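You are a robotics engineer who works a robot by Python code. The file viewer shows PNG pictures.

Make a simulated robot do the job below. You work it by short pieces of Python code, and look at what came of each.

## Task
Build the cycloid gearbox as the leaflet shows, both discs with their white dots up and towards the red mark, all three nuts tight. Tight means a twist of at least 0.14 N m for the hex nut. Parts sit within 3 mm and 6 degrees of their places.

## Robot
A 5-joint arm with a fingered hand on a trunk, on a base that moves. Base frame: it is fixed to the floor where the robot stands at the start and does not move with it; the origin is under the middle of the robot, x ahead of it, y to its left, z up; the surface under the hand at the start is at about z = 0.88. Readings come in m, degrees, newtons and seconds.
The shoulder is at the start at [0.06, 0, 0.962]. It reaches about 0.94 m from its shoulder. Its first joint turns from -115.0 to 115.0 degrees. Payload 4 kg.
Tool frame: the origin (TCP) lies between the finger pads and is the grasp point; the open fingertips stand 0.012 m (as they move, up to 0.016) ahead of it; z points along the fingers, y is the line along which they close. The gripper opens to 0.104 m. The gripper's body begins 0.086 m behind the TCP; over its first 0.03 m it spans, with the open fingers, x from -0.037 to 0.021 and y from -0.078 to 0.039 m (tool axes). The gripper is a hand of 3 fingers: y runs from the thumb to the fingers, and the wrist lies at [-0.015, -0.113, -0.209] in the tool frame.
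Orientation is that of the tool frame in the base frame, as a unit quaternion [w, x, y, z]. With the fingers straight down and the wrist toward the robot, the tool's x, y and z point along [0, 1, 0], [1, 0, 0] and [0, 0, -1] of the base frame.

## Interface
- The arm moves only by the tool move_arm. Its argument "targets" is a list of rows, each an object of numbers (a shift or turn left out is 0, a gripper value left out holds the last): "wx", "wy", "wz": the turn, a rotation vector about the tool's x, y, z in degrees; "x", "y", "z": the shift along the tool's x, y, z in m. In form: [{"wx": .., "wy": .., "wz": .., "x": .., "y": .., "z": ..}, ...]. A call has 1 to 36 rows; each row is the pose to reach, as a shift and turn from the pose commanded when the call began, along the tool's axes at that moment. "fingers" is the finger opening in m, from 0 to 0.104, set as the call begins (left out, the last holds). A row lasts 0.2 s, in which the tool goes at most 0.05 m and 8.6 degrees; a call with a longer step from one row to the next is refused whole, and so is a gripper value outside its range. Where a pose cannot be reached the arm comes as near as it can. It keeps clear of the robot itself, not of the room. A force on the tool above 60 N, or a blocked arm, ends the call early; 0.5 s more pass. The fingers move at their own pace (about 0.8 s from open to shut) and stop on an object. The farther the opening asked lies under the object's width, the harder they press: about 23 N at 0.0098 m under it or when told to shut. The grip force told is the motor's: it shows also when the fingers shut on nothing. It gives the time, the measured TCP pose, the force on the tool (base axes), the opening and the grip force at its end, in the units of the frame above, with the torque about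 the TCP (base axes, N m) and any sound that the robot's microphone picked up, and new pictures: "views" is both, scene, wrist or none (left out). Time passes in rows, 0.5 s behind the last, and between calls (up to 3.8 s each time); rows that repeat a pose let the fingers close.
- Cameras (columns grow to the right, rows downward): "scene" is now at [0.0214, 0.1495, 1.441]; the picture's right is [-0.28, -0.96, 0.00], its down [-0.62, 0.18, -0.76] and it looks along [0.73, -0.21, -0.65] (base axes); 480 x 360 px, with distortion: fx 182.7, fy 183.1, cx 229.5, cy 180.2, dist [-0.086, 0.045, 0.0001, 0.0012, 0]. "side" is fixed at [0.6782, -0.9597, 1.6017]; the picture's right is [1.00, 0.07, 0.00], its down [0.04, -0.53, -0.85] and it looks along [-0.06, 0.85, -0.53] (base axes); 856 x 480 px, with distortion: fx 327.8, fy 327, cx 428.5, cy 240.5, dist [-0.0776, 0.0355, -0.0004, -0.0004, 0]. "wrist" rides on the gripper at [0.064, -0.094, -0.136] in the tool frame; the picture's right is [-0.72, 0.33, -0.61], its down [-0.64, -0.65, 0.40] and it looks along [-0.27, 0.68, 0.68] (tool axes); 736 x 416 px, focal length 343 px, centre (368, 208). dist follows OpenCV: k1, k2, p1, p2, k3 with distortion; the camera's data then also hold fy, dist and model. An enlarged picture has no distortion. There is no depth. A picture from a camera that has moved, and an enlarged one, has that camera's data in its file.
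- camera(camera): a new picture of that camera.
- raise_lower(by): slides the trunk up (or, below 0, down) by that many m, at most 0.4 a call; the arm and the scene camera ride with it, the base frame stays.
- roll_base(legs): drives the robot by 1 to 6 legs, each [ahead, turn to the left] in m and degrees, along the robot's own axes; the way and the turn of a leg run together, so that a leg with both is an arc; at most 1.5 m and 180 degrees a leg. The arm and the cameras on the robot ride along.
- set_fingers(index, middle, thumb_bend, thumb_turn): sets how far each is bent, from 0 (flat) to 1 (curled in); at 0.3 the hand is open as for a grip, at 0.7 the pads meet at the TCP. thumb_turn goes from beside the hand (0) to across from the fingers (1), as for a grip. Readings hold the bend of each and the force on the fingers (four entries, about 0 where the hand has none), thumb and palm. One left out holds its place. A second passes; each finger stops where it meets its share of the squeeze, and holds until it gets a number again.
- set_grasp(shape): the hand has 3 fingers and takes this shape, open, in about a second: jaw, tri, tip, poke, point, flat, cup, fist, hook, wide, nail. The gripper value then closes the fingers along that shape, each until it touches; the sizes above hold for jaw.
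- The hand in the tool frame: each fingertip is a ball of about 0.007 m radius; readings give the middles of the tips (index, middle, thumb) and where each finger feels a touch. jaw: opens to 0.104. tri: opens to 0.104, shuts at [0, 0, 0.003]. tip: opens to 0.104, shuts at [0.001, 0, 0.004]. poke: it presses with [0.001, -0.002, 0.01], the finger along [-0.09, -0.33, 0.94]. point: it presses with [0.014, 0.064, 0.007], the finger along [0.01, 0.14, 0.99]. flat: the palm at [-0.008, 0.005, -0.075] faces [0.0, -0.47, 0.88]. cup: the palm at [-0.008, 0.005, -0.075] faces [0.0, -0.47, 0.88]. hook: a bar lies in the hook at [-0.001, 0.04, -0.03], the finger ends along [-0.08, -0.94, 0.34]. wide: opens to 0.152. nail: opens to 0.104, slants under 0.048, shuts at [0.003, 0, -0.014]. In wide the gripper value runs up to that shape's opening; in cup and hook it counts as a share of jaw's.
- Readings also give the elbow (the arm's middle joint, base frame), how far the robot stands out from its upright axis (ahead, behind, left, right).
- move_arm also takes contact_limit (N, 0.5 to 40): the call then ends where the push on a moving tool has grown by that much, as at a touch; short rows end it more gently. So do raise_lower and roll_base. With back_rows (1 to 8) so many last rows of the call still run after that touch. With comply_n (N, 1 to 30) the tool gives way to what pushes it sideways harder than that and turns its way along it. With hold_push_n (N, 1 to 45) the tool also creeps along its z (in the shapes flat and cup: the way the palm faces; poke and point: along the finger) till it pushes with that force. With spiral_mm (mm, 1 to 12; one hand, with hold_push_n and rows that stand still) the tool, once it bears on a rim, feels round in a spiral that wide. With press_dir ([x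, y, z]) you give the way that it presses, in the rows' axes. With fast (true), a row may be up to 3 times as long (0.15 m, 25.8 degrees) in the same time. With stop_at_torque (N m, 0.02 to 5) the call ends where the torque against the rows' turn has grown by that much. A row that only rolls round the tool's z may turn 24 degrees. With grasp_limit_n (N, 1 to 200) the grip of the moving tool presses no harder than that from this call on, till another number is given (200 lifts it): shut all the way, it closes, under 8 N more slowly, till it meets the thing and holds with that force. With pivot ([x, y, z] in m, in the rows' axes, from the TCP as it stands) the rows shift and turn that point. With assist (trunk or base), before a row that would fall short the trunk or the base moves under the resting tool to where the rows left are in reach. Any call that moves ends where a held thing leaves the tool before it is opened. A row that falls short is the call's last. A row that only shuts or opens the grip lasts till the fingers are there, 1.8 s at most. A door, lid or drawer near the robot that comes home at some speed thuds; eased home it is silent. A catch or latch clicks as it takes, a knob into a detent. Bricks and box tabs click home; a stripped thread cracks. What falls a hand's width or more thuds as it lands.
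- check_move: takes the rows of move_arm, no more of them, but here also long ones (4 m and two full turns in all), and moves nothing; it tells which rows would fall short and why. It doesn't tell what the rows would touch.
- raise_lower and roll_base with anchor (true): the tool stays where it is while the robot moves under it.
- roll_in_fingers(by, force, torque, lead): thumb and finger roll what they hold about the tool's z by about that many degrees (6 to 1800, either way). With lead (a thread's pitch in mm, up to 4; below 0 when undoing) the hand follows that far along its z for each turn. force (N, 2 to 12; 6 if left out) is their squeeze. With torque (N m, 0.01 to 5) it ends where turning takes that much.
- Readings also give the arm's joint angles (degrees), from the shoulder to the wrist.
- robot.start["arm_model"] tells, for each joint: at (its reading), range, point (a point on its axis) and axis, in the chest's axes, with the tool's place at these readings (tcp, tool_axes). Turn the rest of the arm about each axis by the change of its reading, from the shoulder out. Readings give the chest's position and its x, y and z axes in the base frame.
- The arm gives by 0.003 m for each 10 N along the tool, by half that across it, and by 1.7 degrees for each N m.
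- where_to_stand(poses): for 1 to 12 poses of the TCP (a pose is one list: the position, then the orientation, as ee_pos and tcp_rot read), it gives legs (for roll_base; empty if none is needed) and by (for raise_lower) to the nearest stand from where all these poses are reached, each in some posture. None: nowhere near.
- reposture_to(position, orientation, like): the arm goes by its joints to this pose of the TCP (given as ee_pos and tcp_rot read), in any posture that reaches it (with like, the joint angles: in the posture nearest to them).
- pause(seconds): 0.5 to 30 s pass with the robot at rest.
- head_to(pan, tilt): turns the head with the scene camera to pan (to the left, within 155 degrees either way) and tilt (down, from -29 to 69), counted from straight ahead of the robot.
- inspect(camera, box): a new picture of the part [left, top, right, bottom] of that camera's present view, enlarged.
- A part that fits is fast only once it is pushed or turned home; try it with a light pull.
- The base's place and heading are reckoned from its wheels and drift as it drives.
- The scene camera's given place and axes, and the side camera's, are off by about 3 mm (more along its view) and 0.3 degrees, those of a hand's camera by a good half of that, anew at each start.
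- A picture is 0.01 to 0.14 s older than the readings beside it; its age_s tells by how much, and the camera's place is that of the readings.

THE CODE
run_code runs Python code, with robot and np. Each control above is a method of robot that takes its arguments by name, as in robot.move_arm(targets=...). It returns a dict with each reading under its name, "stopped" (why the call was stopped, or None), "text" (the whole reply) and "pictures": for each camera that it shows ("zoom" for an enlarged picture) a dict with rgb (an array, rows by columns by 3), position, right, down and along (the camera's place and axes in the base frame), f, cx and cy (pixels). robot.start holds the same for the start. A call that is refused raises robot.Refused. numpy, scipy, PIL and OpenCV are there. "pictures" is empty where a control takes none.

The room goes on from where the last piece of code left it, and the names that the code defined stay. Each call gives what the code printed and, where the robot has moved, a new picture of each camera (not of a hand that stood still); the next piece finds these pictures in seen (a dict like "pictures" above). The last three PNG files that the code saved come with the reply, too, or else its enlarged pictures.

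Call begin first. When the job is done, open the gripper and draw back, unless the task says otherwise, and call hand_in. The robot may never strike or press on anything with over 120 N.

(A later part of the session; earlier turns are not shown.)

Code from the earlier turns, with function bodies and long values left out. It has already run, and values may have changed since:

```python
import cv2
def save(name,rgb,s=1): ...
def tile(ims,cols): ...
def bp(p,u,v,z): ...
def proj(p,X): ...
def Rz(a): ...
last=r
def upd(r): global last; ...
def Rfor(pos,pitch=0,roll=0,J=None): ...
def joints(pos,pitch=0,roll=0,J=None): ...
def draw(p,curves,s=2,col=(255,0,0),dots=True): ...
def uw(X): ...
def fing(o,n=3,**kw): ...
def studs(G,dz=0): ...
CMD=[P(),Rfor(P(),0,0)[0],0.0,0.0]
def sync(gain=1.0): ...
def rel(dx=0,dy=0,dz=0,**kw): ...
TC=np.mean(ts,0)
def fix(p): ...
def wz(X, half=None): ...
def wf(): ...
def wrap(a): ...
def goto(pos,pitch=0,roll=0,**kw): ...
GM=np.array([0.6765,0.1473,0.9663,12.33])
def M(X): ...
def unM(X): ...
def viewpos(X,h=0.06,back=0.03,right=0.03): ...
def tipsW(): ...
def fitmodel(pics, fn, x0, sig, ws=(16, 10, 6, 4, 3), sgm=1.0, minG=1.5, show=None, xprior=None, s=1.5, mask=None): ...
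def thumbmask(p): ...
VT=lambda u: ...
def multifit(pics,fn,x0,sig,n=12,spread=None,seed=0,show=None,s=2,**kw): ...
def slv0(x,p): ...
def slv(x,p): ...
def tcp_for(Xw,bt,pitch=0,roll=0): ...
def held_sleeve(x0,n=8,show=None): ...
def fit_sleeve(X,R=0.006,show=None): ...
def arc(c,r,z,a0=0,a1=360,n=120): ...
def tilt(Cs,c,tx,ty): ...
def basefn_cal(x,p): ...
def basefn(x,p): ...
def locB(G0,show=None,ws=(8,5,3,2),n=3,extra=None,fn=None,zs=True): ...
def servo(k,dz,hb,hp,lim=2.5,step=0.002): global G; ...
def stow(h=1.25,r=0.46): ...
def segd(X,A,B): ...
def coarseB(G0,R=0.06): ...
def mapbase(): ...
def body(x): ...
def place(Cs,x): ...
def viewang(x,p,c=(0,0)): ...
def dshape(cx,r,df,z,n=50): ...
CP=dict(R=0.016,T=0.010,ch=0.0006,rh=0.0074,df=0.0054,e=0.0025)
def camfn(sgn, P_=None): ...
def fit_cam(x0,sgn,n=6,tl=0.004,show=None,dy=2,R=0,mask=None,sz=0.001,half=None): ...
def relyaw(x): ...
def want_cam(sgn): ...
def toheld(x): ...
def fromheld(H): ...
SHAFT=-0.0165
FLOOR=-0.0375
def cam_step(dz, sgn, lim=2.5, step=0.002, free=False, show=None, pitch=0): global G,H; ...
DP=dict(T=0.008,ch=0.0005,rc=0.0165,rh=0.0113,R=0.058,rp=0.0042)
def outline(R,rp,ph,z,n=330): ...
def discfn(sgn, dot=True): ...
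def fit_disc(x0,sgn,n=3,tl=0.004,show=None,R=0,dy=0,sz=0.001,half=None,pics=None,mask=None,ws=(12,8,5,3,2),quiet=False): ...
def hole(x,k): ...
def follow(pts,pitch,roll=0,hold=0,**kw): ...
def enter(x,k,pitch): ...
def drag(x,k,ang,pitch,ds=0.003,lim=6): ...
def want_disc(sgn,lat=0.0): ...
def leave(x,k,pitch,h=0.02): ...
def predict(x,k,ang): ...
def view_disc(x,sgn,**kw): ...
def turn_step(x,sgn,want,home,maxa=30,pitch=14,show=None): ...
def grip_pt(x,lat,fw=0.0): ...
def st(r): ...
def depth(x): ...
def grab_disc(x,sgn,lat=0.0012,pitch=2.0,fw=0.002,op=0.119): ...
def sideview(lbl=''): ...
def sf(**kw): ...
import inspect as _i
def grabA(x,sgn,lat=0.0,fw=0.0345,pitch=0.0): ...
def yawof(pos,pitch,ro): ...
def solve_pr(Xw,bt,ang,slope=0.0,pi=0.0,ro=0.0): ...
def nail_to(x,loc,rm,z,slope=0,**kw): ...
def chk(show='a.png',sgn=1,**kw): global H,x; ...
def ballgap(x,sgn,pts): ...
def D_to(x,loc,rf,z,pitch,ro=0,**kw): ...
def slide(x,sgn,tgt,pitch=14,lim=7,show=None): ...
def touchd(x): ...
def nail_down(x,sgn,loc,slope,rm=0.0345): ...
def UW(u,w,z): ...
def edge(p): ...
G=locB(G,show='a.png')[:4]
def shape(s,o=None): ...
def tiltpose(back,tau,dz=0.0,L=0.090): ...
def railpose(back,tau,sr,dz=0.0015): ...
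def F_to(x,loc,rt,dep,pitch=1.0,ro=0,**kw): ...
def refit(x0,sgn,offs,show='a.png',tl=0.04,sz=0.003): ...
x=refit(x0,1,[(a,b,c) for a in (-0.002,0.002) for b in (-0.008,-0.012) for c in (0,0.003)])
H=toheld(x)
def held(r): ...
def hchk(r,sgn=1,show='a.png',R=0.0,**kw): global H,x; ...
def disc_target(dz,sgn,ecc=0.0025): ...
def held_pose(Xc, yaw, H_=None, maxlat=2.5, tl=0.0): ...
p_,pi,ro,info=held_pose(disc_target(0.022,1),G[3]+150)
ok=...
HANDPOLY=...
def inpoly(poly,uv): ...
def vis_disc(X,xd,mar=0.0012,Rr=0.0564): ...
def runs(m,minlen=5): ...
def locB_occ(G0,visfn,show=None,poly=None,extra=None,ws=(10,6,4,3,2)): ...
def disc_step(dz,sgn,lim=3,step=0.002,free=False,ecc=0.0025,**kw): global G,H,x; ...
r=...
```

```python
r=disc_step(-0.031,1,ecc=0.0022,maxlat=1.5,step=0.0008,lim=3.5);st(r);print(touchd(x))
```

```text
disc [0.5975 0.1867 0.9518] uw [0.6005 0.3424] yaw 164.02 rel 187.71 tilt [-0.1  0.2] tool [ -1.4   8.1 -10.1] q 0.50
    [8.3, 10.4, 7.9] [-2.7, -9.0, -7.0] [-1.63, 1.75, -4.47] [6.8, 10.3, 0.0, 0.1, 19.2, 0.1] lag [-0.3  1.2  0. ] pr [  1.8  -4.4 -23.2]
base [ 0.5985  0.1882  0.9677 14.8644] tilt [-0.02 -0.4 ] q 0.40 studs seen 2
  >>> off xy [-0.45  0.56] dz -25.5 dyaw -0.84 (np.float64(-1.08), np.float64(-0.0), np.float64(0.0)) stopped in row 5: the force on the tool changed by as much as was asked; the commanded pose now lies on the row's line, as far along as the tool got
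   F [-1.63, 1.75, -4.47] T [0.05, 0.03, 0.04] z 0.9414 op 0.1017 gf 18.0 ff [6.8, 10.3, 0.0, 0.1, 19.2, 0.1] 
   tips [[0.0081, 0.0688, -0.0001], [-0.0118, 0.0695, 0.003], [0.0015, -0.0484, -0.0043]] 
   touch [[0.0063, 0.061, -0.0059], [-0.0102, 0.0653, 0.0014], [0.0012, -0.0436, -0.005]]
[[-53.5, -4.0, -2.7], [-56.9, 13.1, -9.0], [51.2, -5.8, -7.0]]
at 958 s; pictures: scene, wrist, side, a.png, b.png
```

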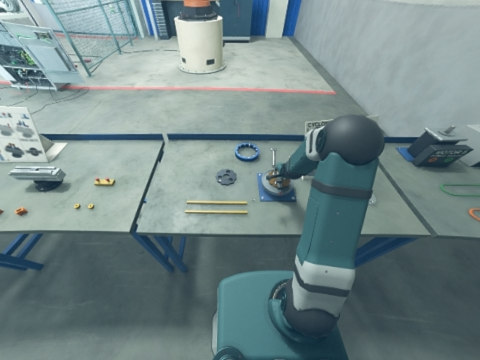

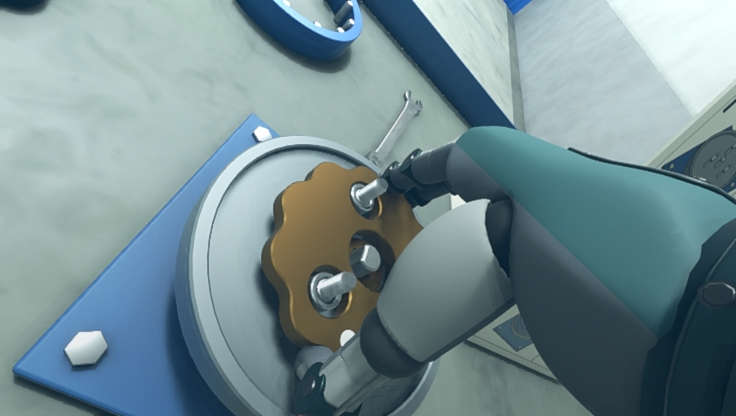

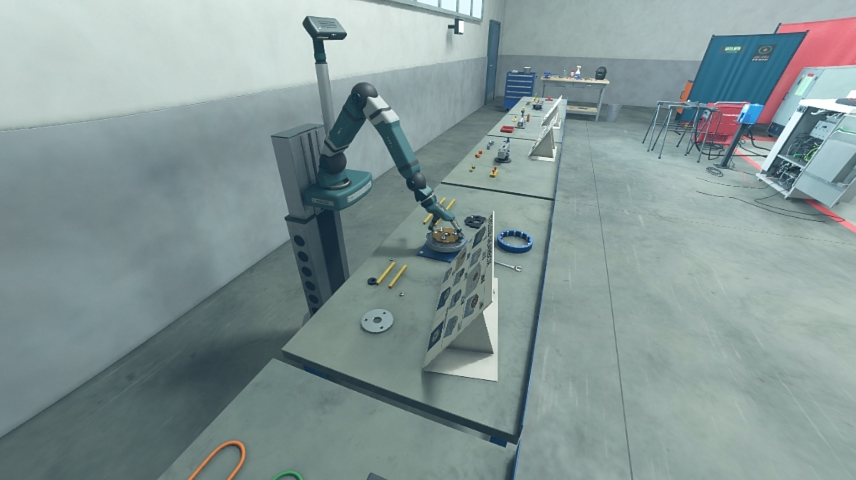

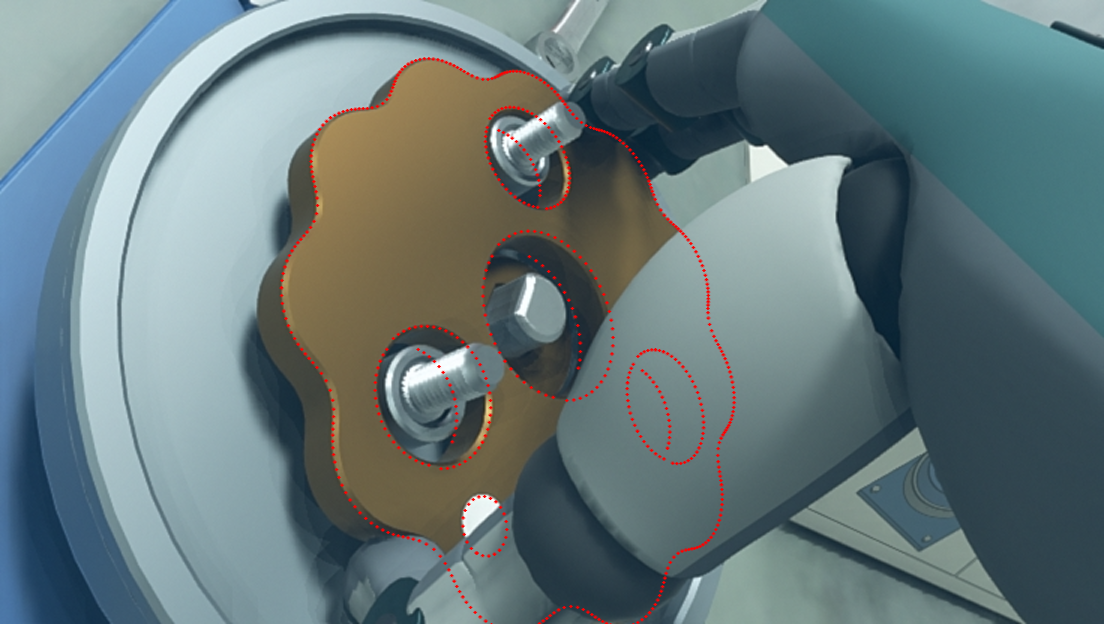

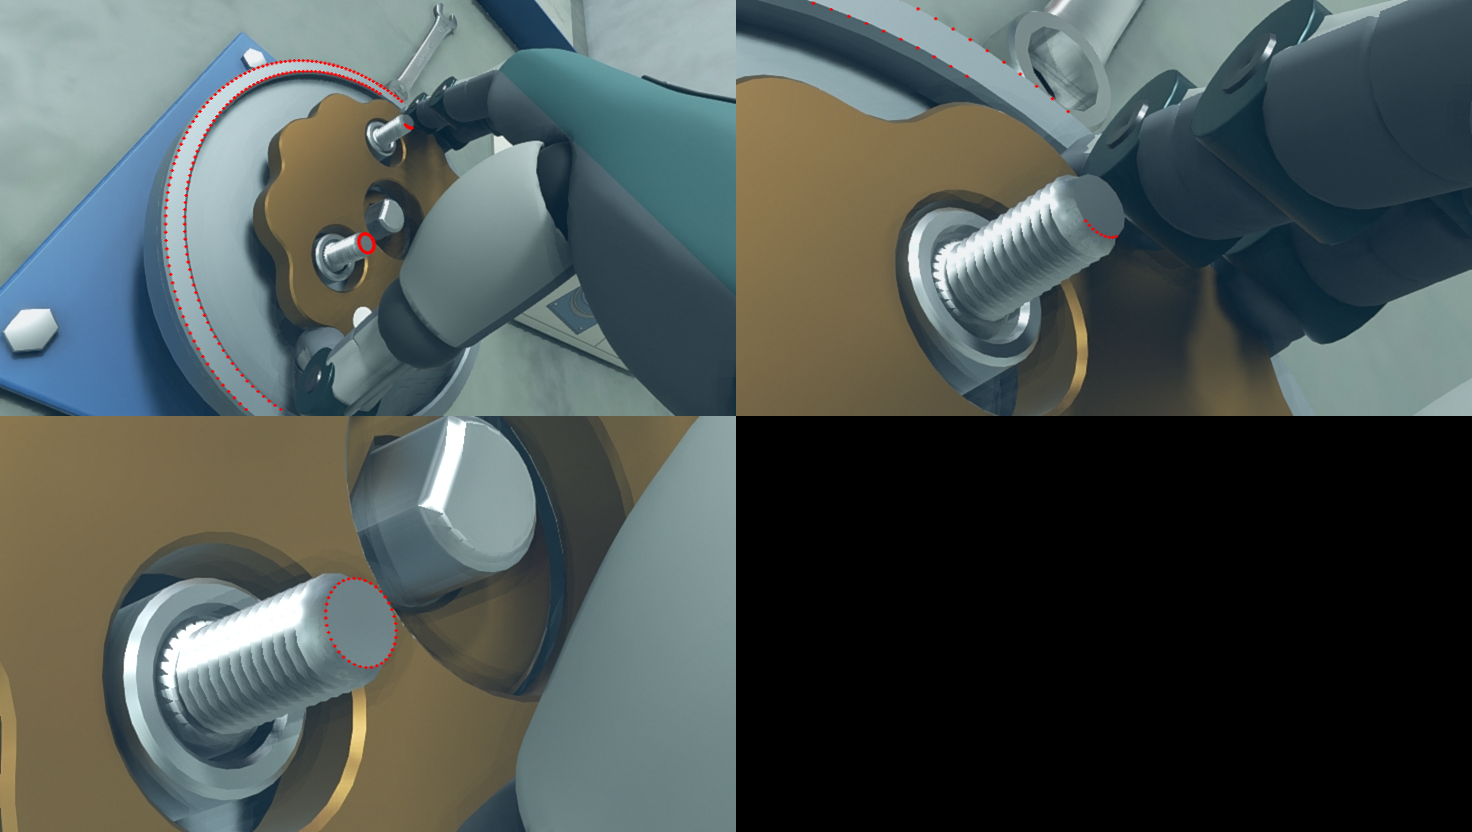

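```python
def feel_down(n,dz=0.0006,W=6.4,gain=0.0005,fmax=4.5,mx=0.001):
    for k in range(n):
        F=np.array(last.get('mean force',last['wrist_force']));up=F[2]+W;lat=F[:2].copy();L=np.linalg.norm(lat)
        d=np.zeros(3)
        if L>0.5: d[:2]=lat/L*min(gain*L,mx)
        d[2]=-dz if up<fmax else 0
        if up>=fmax and L<=0.7: break
        r=goto(CMD[0]+d,CMD[2],CMD[3],step=0.001,hold=4,gain=0,quiet=True)
        print(k,(d*1e3).round(2),'F',r.get('mean force'),'T',r['torque'],'z',r['ee_pos'][2],'ff',r['finger forces'],r['stopped'] or '')
        if r['stopped']: break
    return r
r=feel_down(9)
hchk(r);G=locB_occ(G,lambda C:vis_disc(C,x),show='b.png');d=x[:3]-disc_target(0,1);print('off',(d*1e3).round(2),wrap(x[3]-G[3]-150));st(r)
```

```text
0 [-0.68  0.73 -0.6 ] F [-1.82, 2.21, -4.06] T [0.06, 0.05, 0.05] z 0.9412 ff [7.1, 10.5, 0.0, 0.0, 18.7, 0.1] 
1 [-0.64  0.77 -0.6 ] F [-0.75, 0.32, -6.59] T [0.01, 0.07, -0.02] z 0.938 ff [6.7, 10.8, 0.0, 0.0, 17.6, 0.1] 
2 [-0.38  0.16 -0.6 ] F [-0.3, -0.08, -6.55] T [0.04, 0.05, 0.01] z 0.9375 ff [6.8, 11.0, 0.0, 0.0, 17.1, 0.1] 
3 [ 0.   0.  -0.6] F [0.13, -0.19, -6.19] T [0.03, 0.01, 0.0] z 0.9376 ff [7.0, 11.2, 0.0, 0.1, 17.0, 0.1] 
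4 [ 0.   0.  -0.6] F [0.11, -0.05, -6.28] T [-0.01, 0.04, 0.01] z 0.9376 ff [6.9, 11.3, 0.1, 0.1, 17.0, 0.0] 
5 [ 0.   0.  -0.6] F [-0.89, 0.39, -4.17] T [-0.03, -0.15, 0.0] z 0.9371 ff [6.9, 13.0, 0.0, 0.0, 16.8, 0.0] 
6 [-0.44  0.2  -0.6 ] F [0.83, -0.09, -3.38] T [-0.1, -0.14, 0.01] z 0.9379 ff [7.1, 12.4, 0.1, 0.0, 16.2, 0.0] 
7 [ 0.41 -0.04 -0.6 ] F [-0.63, 0.06, -0.63] T [-0.09, -0.13, -0.01] z 0.9378 ff [7.0, 14.3, 0.0, 0.0, 18.0, 0.0] 
disc [0.5962 0.1882 0.9466] uw [0.5986 0.3433] yaw 164.17 rel 187.76 tilt [-1.1  0.3] tool [-1.6  8.5 -9.7] q 0.48
    [7.9, 10.4, 6.4] [-1.5, -10.9, -6.8] [-0.63, 0.06, -0.63] [7.0, 14.3, 0.0, 0.0, 18.0, 0.0] lag [-0.1  0.5  1.2] pr [  2.2  -4.3 -23.2]
base [ 0.5979  0.1888  0.9663 14.9671] tilt [0.1 0.1] q 0.56 studs seen 1
off [ -1.09   1.83 -29.33] -0.79517443205836
   F [-0.63, 0.06, -0.63] T [-0.09, -0.13, -0.01] z 0.9378 op 0.1015 gf 19.4 ff [7.0, 14.3, 0.0, 0.0, 18.0, 0.0] 
   tips [[0.0081, 0.0688, -0.0001], [-0.0118, 0.0695, 0.003], [0.002, -0.0482, -0.0051]] 
   touch [[0.0059, 0.0621, -0.0067], [-0.0089, 0.068, 0.0034], [0.0024, -0.0436, -0.0046]]
at 968 s; pictures: scene, wrist, side, a.png, b.png
```

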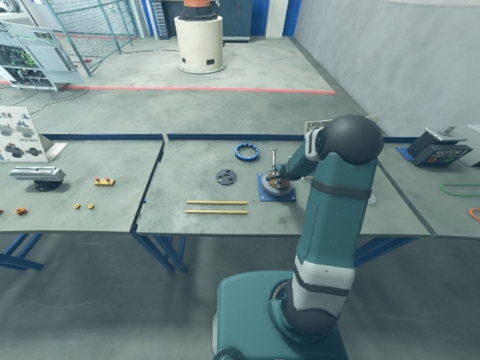

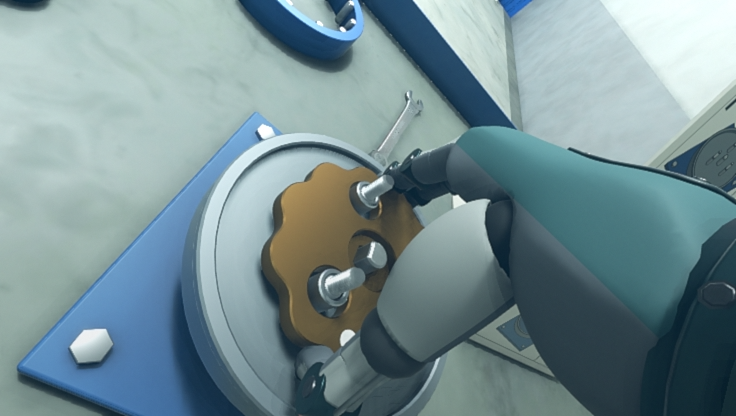

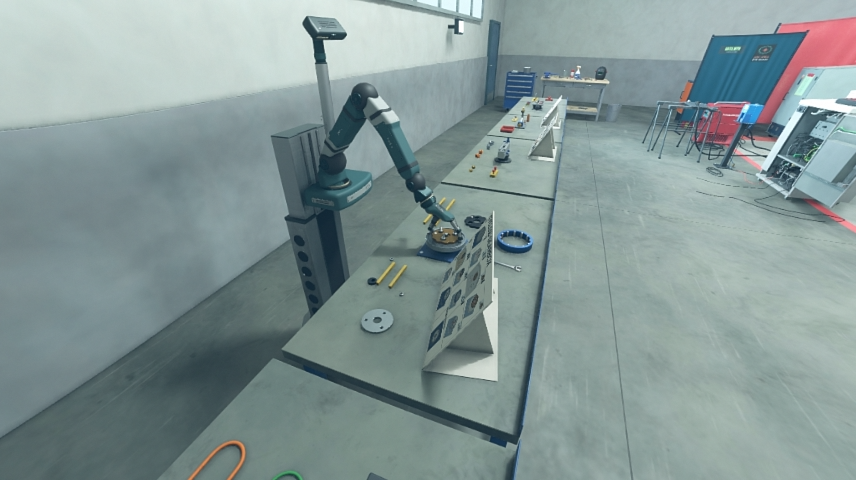

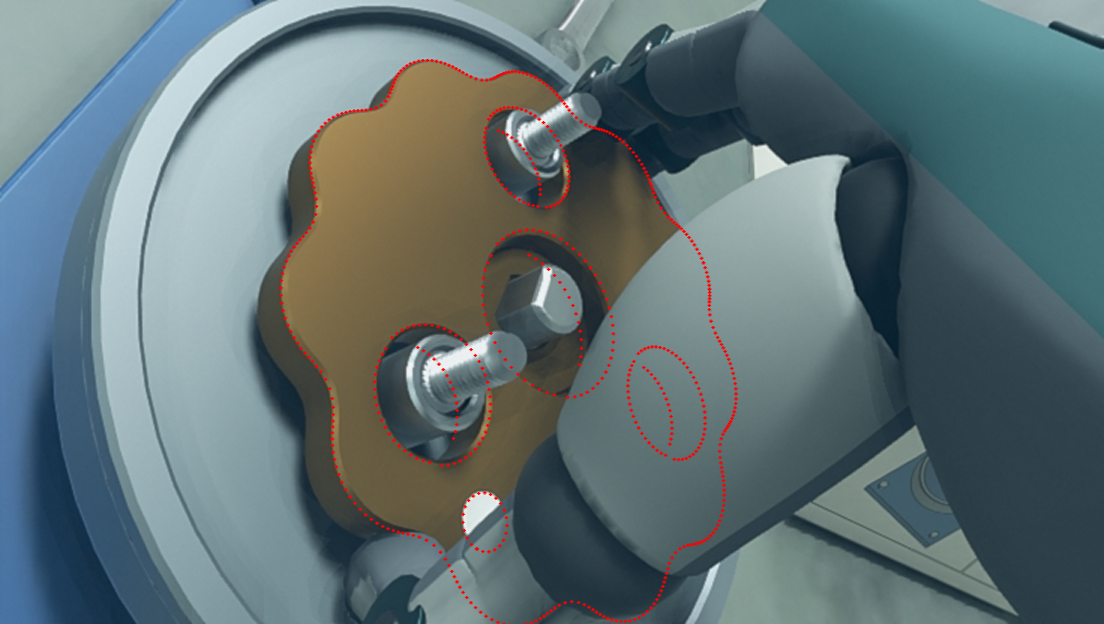

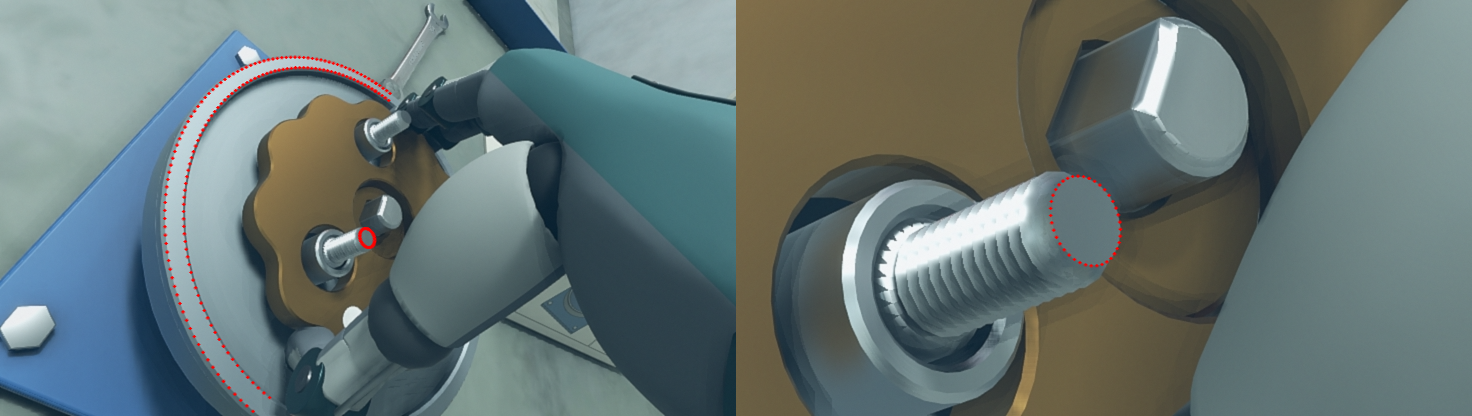

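```python
def release_F():
    e=Rfor(CMD[0])[0][:,1]
    for (a,b),bk in (((0.225,0.245),0.003),((0.18,0.2),0.0035),((0.1,0.12),0.0045)):
        r=sf(index=a,middle=b);print('   F',r['mean force'],r['finger forces'],r['stopped'])
        if r['stopped']: sync()
        r=goto(CMD[0]-e*bk,CMD[2],CMD[3],step=0.0015,hold=3,gain=0,quiet=True);print('   F',r.get('mean force'),r['finger forces'],r['fingertips'],r['stopped'],r.get('sound'))
    return r
r=release_F()
y=np.r_[disc_target(-0.0375,1),G[3]+150,0,0]
x=fit_disc(y,1,R=0.002,tl=0.03,sz=0.002,show='a.png');print(ballgap(x,1,tipsW()),(x[:3]-y[:3])*1e3)
```

```text
{'index': 0.225, 'middle': 0.245} [[0.0083, 0.0746, -0.0038], [-0.0098, 0.0735, 0.0028], [0.0009, -0.0459, -0.0047]] [0.19, 0.22, 0.38, 0.98] 0.1054
   F [-3.48, 1.41, -1.19] [0.0, 4.6, 0.0, 0.0, 9.1, 0.1] None
   F [-1.92, 0.63, -0.7] [1.2, 3.3, 0.0, 0.0, 5.2, 0.0] [[0.008, 0.0702, -0.0016], [-0.0131, 0.0742, -0.0004], [0.0001, -0.0446, -0.0051]] None None
{'index': 0.18, 'middle': 0.2} [[0.0096, 0.0749, -0.0051], [-0.0141, 0.0772, -0.0012], [-0.0003, -0.0456, -0.0058]] [0.18, 0.2, 0.17, 1.0] 0.1065
   F [-0.97, 0.11, 2.77] [0.0, 0.0, 0.0, 0.1, 2.0, 0.0] None
   F [1.79, -1.17, 1.03] [0.1, 3.5, 0.1, 0.0, 1.2, 0.0] [[0.0096, 0.0749, -0.0051], [-0.0136, 0.0743, 0.0015], [-0.0003, -0.0446, -0.0064]] None None
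{'index': 0.1, 'middle': 0.12} [[0.0102, 0.0858, -0.0135], [-0.0119, 0.089, -0.0046], [-0.0003, -0.0446, -0.0064]] [0.1, 0.12, 0.11, 1.0] 0.1167
   F [0.13, -0.27, 0.63] [0.1, 0.0, 0.0, 0.0, 0.6, 0.0] None
   F [0.08, -0.19, -0.14] [0.0, 0.0, 0.1, 0.1, 0.2, 0.0] [[0.0097, 0.085, -0.0144], [-0.011, 0.089, -0.0051], [-0.0003, -0.0446, -0.0064]] None None
disc [0.5956 0.1879 0.9421] uw [0.5989 0.3425] yaw 165.56 rel 189.20 tilt [-0.5 -0.1] tool [-2.5 18.9 -4.8] q 0.56
[(6.8, 185.6, -11.0), (7.4, 167.9, -2.7), (4.4, 352.7, 0.3)] [-1.6347  1.5444  3.6957]
at 975 s; pictures: scene, wrist, side, a.png
```

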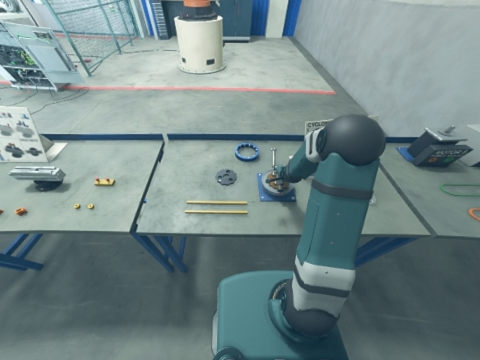

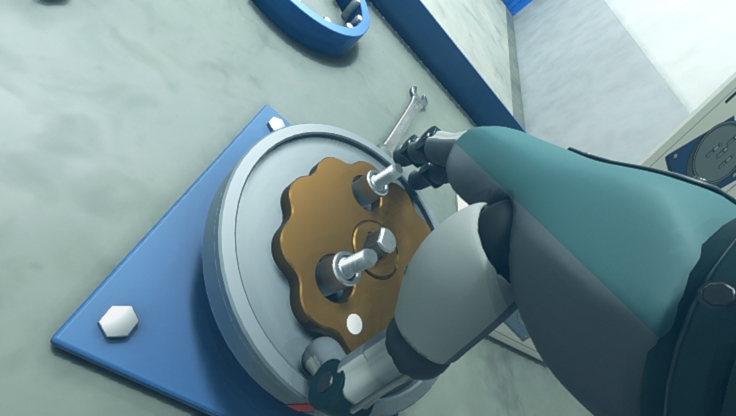

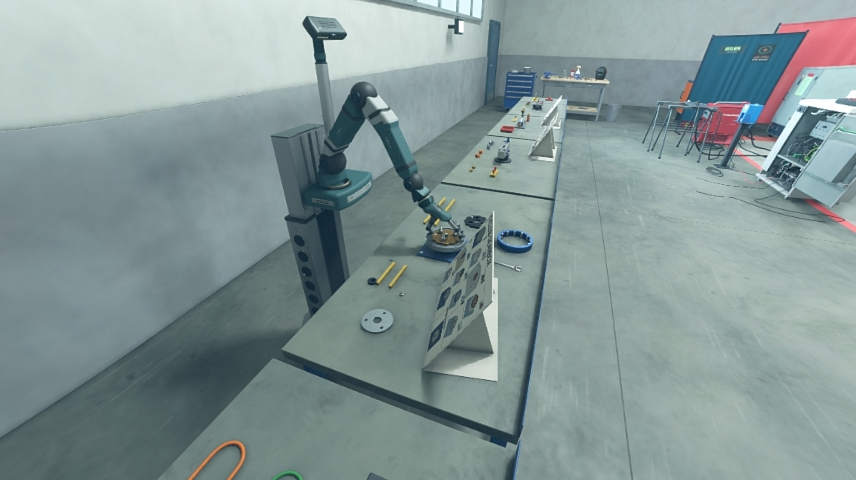

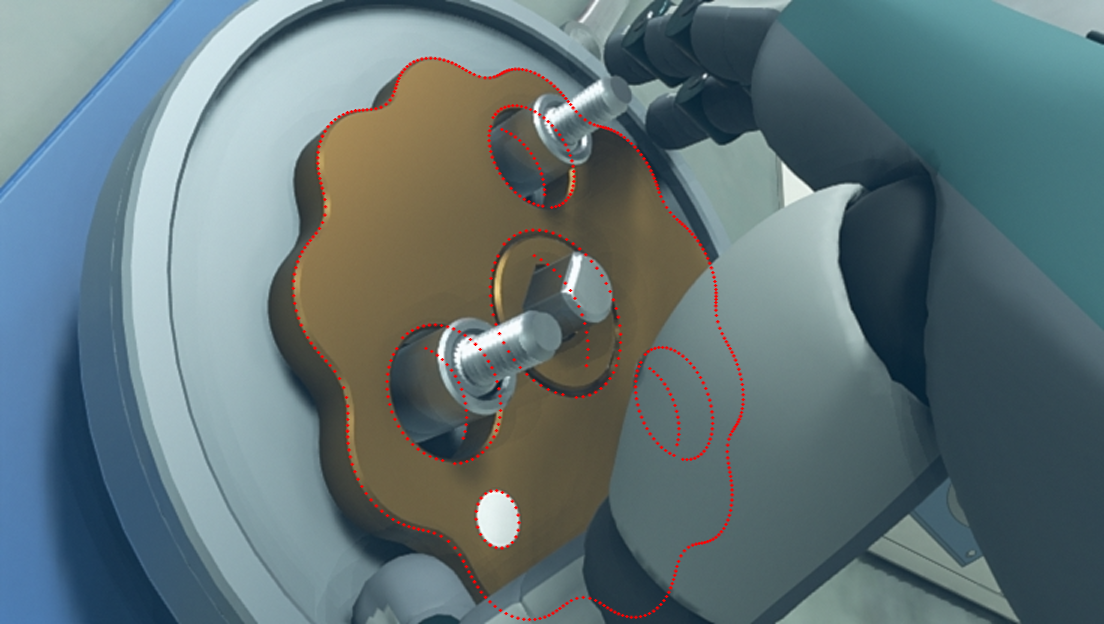

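```python
r=rel(0,0,0.02,step=0.004,quiet=True,gain=0);r=rel(0,0,0.06,step=0.015,quiet=True)
shape('jaw',0.09)
goto(viewpos(G[:3],0.08,0.03,0.05),0,hold=1,gain=0,quiet=True)
G=locB(G)[:4];print(G)
y=np.r_[disc_target(-0.0375,1),G[3]+150,0,0]
x=fit_disc(y,1,tl=0.01,sz=0.001,show='a.png',half=170);print((x[:3]-y[:3])*1e3,wrap(x[3]-y[3]))
```

```text
jaw [[0.0064, 0.0519, 0.0037], [-0.0103, 0.0527, 0.0042], [0.0004, -0.0528, 0.0026]] [0.35, 0.35, 0.36, 0.98]
[ 0.5991  0.19    0.9666 14.7683]
disc [0.598  0.1883 0.9406] uw [0.6002 0.3419] yaw 165.38 rel 188.87 tilt [ 0.1 -0.7] tool [ 52.2  25.4 105.7] q 0.72
[-0.4984  0.6536  1.8545] 0.6115959439140397
at 981 s; pictures: scene, wrist, side, a.png
```

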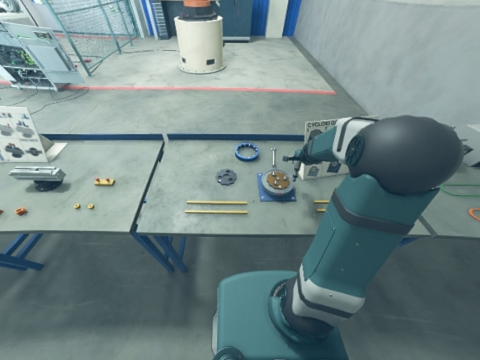

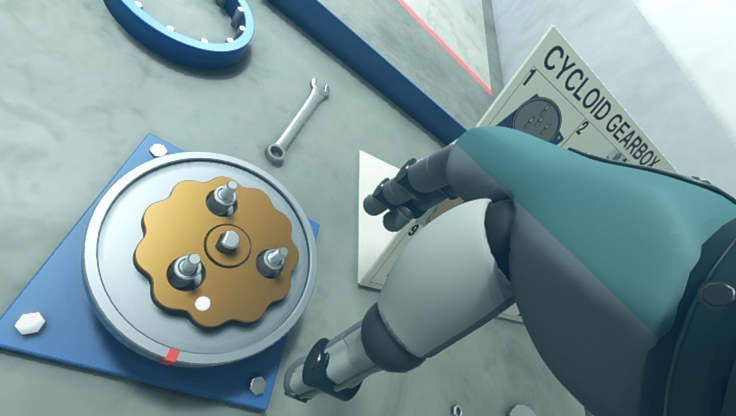

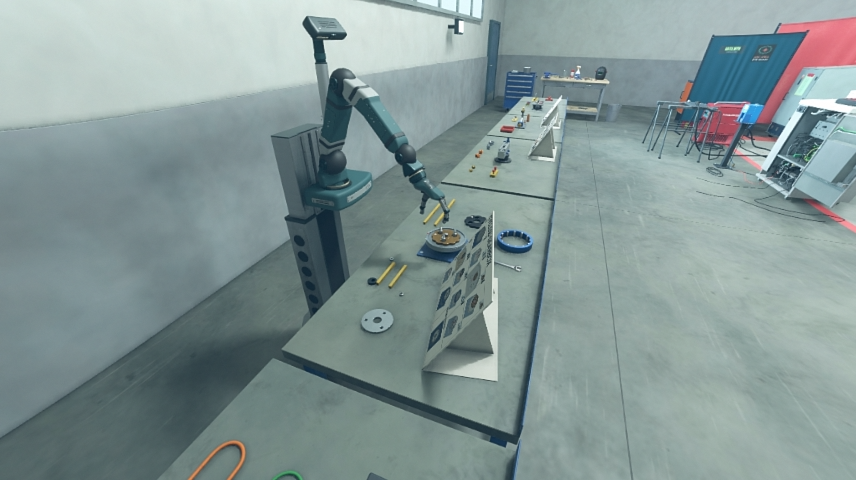

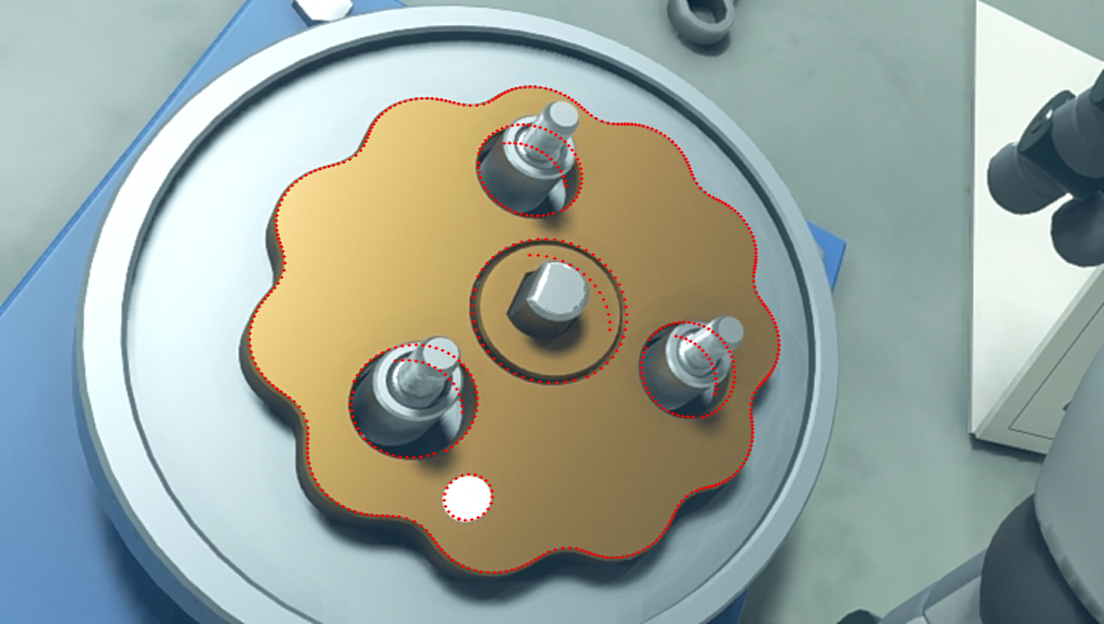

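```python
cb=M([0.4277,-0.0855,0.8897]);print(cb,uw(unM(cb)),joints(cb))
goto([CMD[0][0],CMD[0][1],1.06],0,quiet=True)
vp=viewpos(cb,0.07,0.02,0.03);goto([vp[0],vp[1],1.06],0,quiet=True);goto(vp,0,hold=1,gain=0)
xc=np.r_[cb,198+G[3]-GM[3],0,0]
xc=fit_cam(xc,-1,R=0.012,dy=30,show='a.png',half=90)
print(want_cam(-1),relyaw(xc),CP,SHAFT,FLOOR)
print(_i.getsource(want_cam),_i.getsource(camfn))
```

```text
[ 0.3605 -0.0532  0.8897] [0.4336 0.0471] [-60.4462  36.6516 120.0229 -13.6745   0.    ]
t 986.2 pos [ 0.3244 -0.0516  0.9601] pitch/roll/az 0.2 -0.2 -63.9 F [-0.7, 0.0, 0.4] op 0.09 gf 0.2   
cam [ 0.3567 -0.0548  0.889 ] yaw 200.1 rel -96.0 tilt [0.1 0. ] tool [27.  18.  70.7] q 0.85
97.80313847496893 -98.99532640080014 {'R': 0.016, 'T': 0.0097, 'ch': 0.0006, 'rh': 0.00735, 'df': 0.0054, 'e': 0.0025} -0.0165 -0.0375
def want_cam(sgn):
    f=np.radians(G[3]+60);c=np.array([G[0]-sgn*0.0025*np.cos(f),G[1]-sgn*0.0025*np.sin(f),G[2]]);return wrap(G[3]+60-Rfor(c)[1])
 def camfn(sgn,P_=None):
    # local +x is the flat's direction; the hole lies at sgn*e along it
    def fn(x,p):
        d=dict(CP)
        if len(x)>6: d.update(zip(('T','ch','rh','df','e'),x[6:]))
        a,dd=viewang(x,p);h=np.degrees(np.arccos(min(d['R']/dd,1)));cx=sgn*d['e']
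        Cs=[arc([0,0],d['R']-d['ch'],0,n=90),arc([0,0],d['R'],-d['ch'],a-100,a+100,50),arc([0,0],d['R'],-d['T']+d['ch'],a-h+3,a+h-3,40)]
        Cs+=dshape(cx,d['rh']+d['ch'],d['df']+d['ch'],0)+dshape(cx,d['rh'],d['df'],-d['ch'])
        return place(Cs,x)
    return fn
at 986 s; pictures: scene, wrist, side, a.png
```

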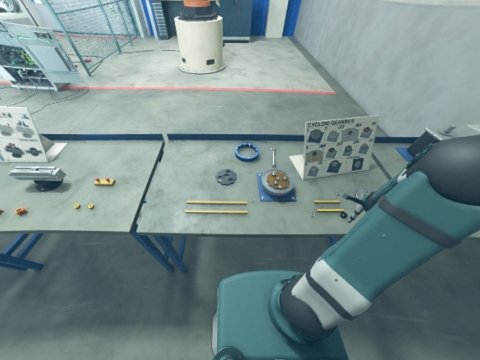

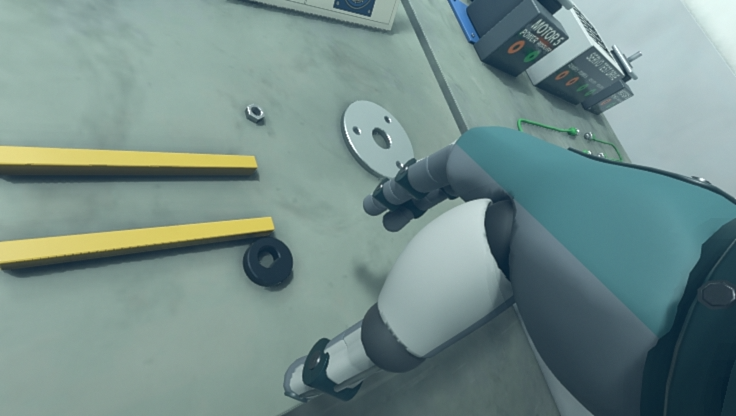

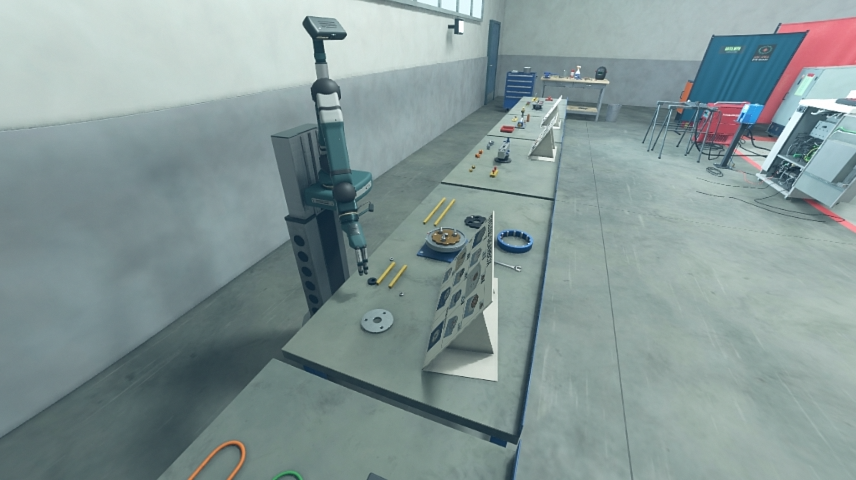

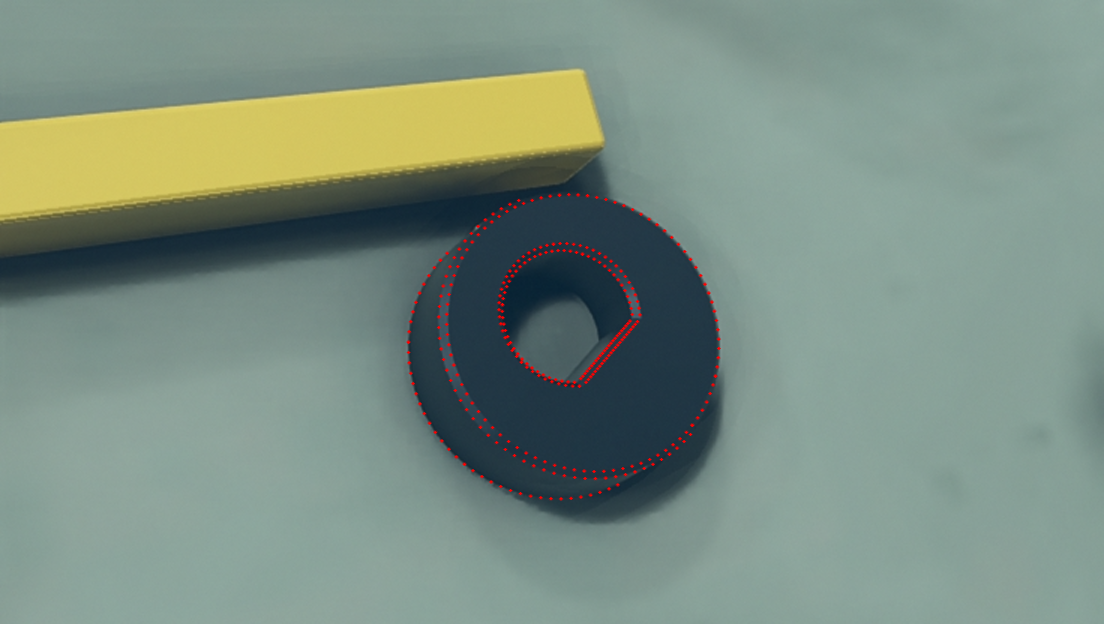

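```python
p=wf()
for uv in [(272.5,217.5),(274,230.5)]: print(uw(unM(bp(p,uv[0],uv[1],0.892))))
print(uw(unM(xc[:3])))
shape('tip',0.046)
def cam_grip(xc,sgn,zt=0.8915):
    tb=np.array([0.001,0,0.0])
    goto(tcp_for([xc[0],xc[1],0.915],tb),0,hold=2,gain=0,quiet=True,step=0.01)
    xc=fit_cam(xc,sgn,R=0.004)
    r=goto(tcp_for([xc[0],xc[1],0.902],tb),0,hold=2,gain=0,quiet=True,step=0.004)
    xc=fit_cam(xc,sgn,R=0.003)
    r=goto(tcp_for([xc[0],xc[1],0.886],tb),0,gain=0,step=0.0015,contact_limit=2.5);st(r)
    xc=fit_cam(xc,sgn,R=0.003,sz=0.002,show='a.png');return xc
xc=cam_grip(xc,-1);print([uw(unM(t)) for t in tipsW()])
```

```text
[0.4585 0.0375]
[0.4491 0.039 ]
[0.4304 0.0445]
tip [[0.0, 0.0301, 0.0045], [-0.0095, -0.0038, -0.047], [0.0001, -0.0296, 0.002]] [0.52, 0.93, 0.53, 1.0]
cam [ 0.3575 -0.0553  0.8893] yaw 199.9 rel -99.1 tilt [ 0.1 -0. ] tool [ 1.4  0.8 25.7] q 0.60
cam [ 0.3576 -0.0556  0.8892] yaw 199.8 rel -99.2 tilt [ 0.1 -0. ] tool [ 1.   0.3 12.8] q 0.55
t 994.8 pos [ 0.3574 -0.0558  0.892 ] pitch/roll/az -0.1 0.2 -60.9 F [0.1, -1.4, 0.3] op 0.046 gf 0.1 STOP: stopped in row 9: the force on the tool changed by as much as was asked; the commanded pose now lies on the row's line, as far along as the tool got 
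   F [0.1, -1.4, 0.3] T [-0.02, 0.0, -0.01] z 0.892 op 0.046 gf 0.1 ff [0.9, 0.0, 0.1, 0.0, 0.1, 0.0] 
   tips [[0.0, 0.0301, 0.0045], [-0.0095, -0.0038, -0.047], [0.0001, -0.0296, 0.002]] 
   touch [[0.0032, 0.0331, 0.0122], None, None]
cam [ 0.3569 -0.0555  0.889 ] yaw 199.6 rel -99.4 tilt [ 0.1 -0.1] tool [ 0.5 -0.3  3. ] q 0.58
[array([0.4516, 0.0217]), array([0.4212, 0.0395]), array([0.4102, 0.0647])]
at 995 s; pictures: scene, wrist, side, a.png
```

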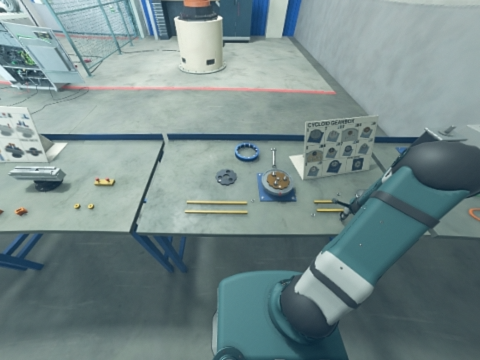

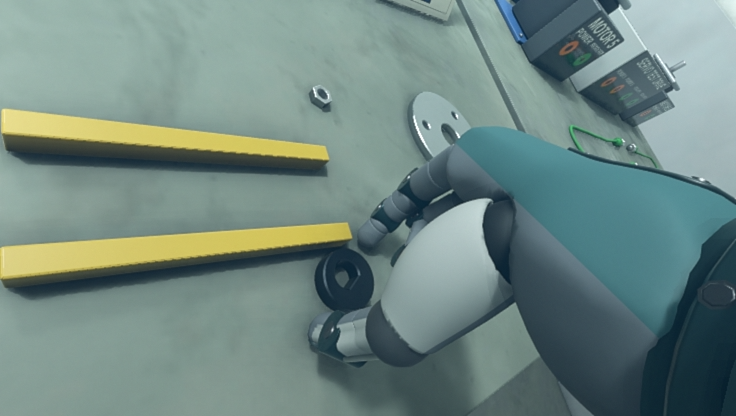

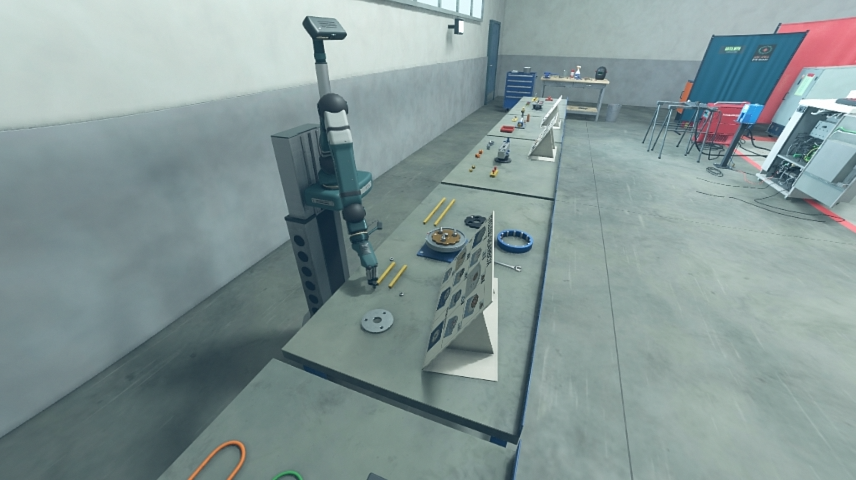

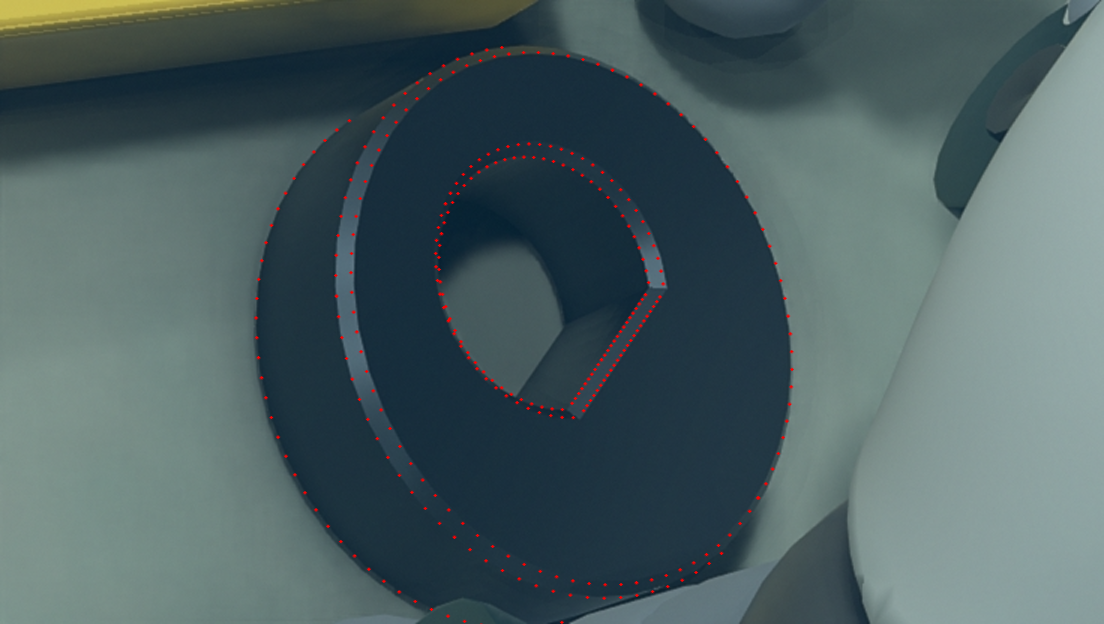

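```python
r=fing(0.0,8,grasp_limit_n=5);st(r);sync()
xc=fit_cam(xc,-1,R=0.003,sz=0.002);H=toheld(xc);z0=CMD[0][2]
d=UW(0.43,0.0,0)-UW(0.4304,0.0445,0)
r=goto(CMD[0]+d*0.2+[0,0,0.002],0,step=0.002,gain=0,quiet=True);r=goto(CMD[0]+d*0.8,0,step=0.006,hold=2,gain=0);st(r)
r=goto(CMD[0]-[0,0,0.005],0,step=0.001,contact_limit=2,gain=0)
xc=fit_cam(fromheld(H),-1,R=0.003,sz=0.002)
def cam_roll(xc,by,sgn):
    r=upd(robot.roll_in_fingers(by=by,force=4));print([l for l in r['text'].split('\n') if 'roll' in l],r['stopped'])
    r=fing(0.046,4);sync()
    y=np.array(xc,float);y[3]-=1.53*by;y[4:]=0
    return fit_cam(y,sgn,R=0.006,dy=40,sz=0.002,show='a.png')
xc=cam_roll(xc,60,-1);print(wrap(want_cam(-1)-relyaw(xc)))
```

```text
F [0.24, 0.0, 0.94] T [0.01, -0.01, 0.01] z 0.8919 op 0.0306 gf 4.5 ff [4.8, 0.0, 0.0, 0.0, 4.1, 0.0] 
   tips [[-0.0003, 0.0209, 0.0045], [-0.0088, -0.0036, -0.056], [-0.0003, -0.0226, 0.0029]] 
   touch [[0.0003, 0.0172, 0.0046], None, [-0.0001, -0.0157, 0.0031]]
cam [ 0.3588 -0.0564  0.8897] yaw 200.7 rel -98.4 tilt [ 0.2 -0.1] tool [0.9 1.2 2.2] q 0.53
t 999.8 pos [ 0.3446 -0.0985  0.8952] pitch/roll/az -0.4 -0.5 -64.2 F [0.0, -0.24, -0.76] op 0.0306 gf 4.9   
   F [0.0, -0.24, -0.76] T [0.0, 0.01, 0.0] z 0.8952 op 0.0306 gf 4.9 ff [4.1, 0.1, 0.0, 0.0, 4.1, 0.0] 
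   tips [[-0.0003, 0.0209, 0.0045], [-0.0086, -0.0025, -0.0569], [-0.0003, -0.0226, 0.0029]] 
   touch [[0.0015, 0.0162, 0.0031], None, [-0.0003, -0.0156, 0.0026]]
t 1001.3 pos [ 0.345  -0.0973  0.892 ] pitch/roll/az -0.4 -0.4 -64.1 F [0.1, 0.0, 0.1] op 0.0306 gf 5.3 STOP: stopped in row 5: the force on the tool changed by as much as was asked; the commanded pose now lies on the row's line, as far along as the tool got 
cam [ 0.3467 -0.0993  0.8897] yaw -162.6 rel -98.5 tilt [ 0.1 -0.1] tool [0.8 1.2 2.3] q 0.56
['fingers rolled: 62.0'] None
cam [ 0.3475 -0.095   0.8886] yaw -250.1 rel 174.0 tilt [ 0.  -0.1] tool [ 3.4 -1.2  3.9] q 0.61
-75.899291737988
at 1010 s; pictures: scene, wrist, side, a.png
```

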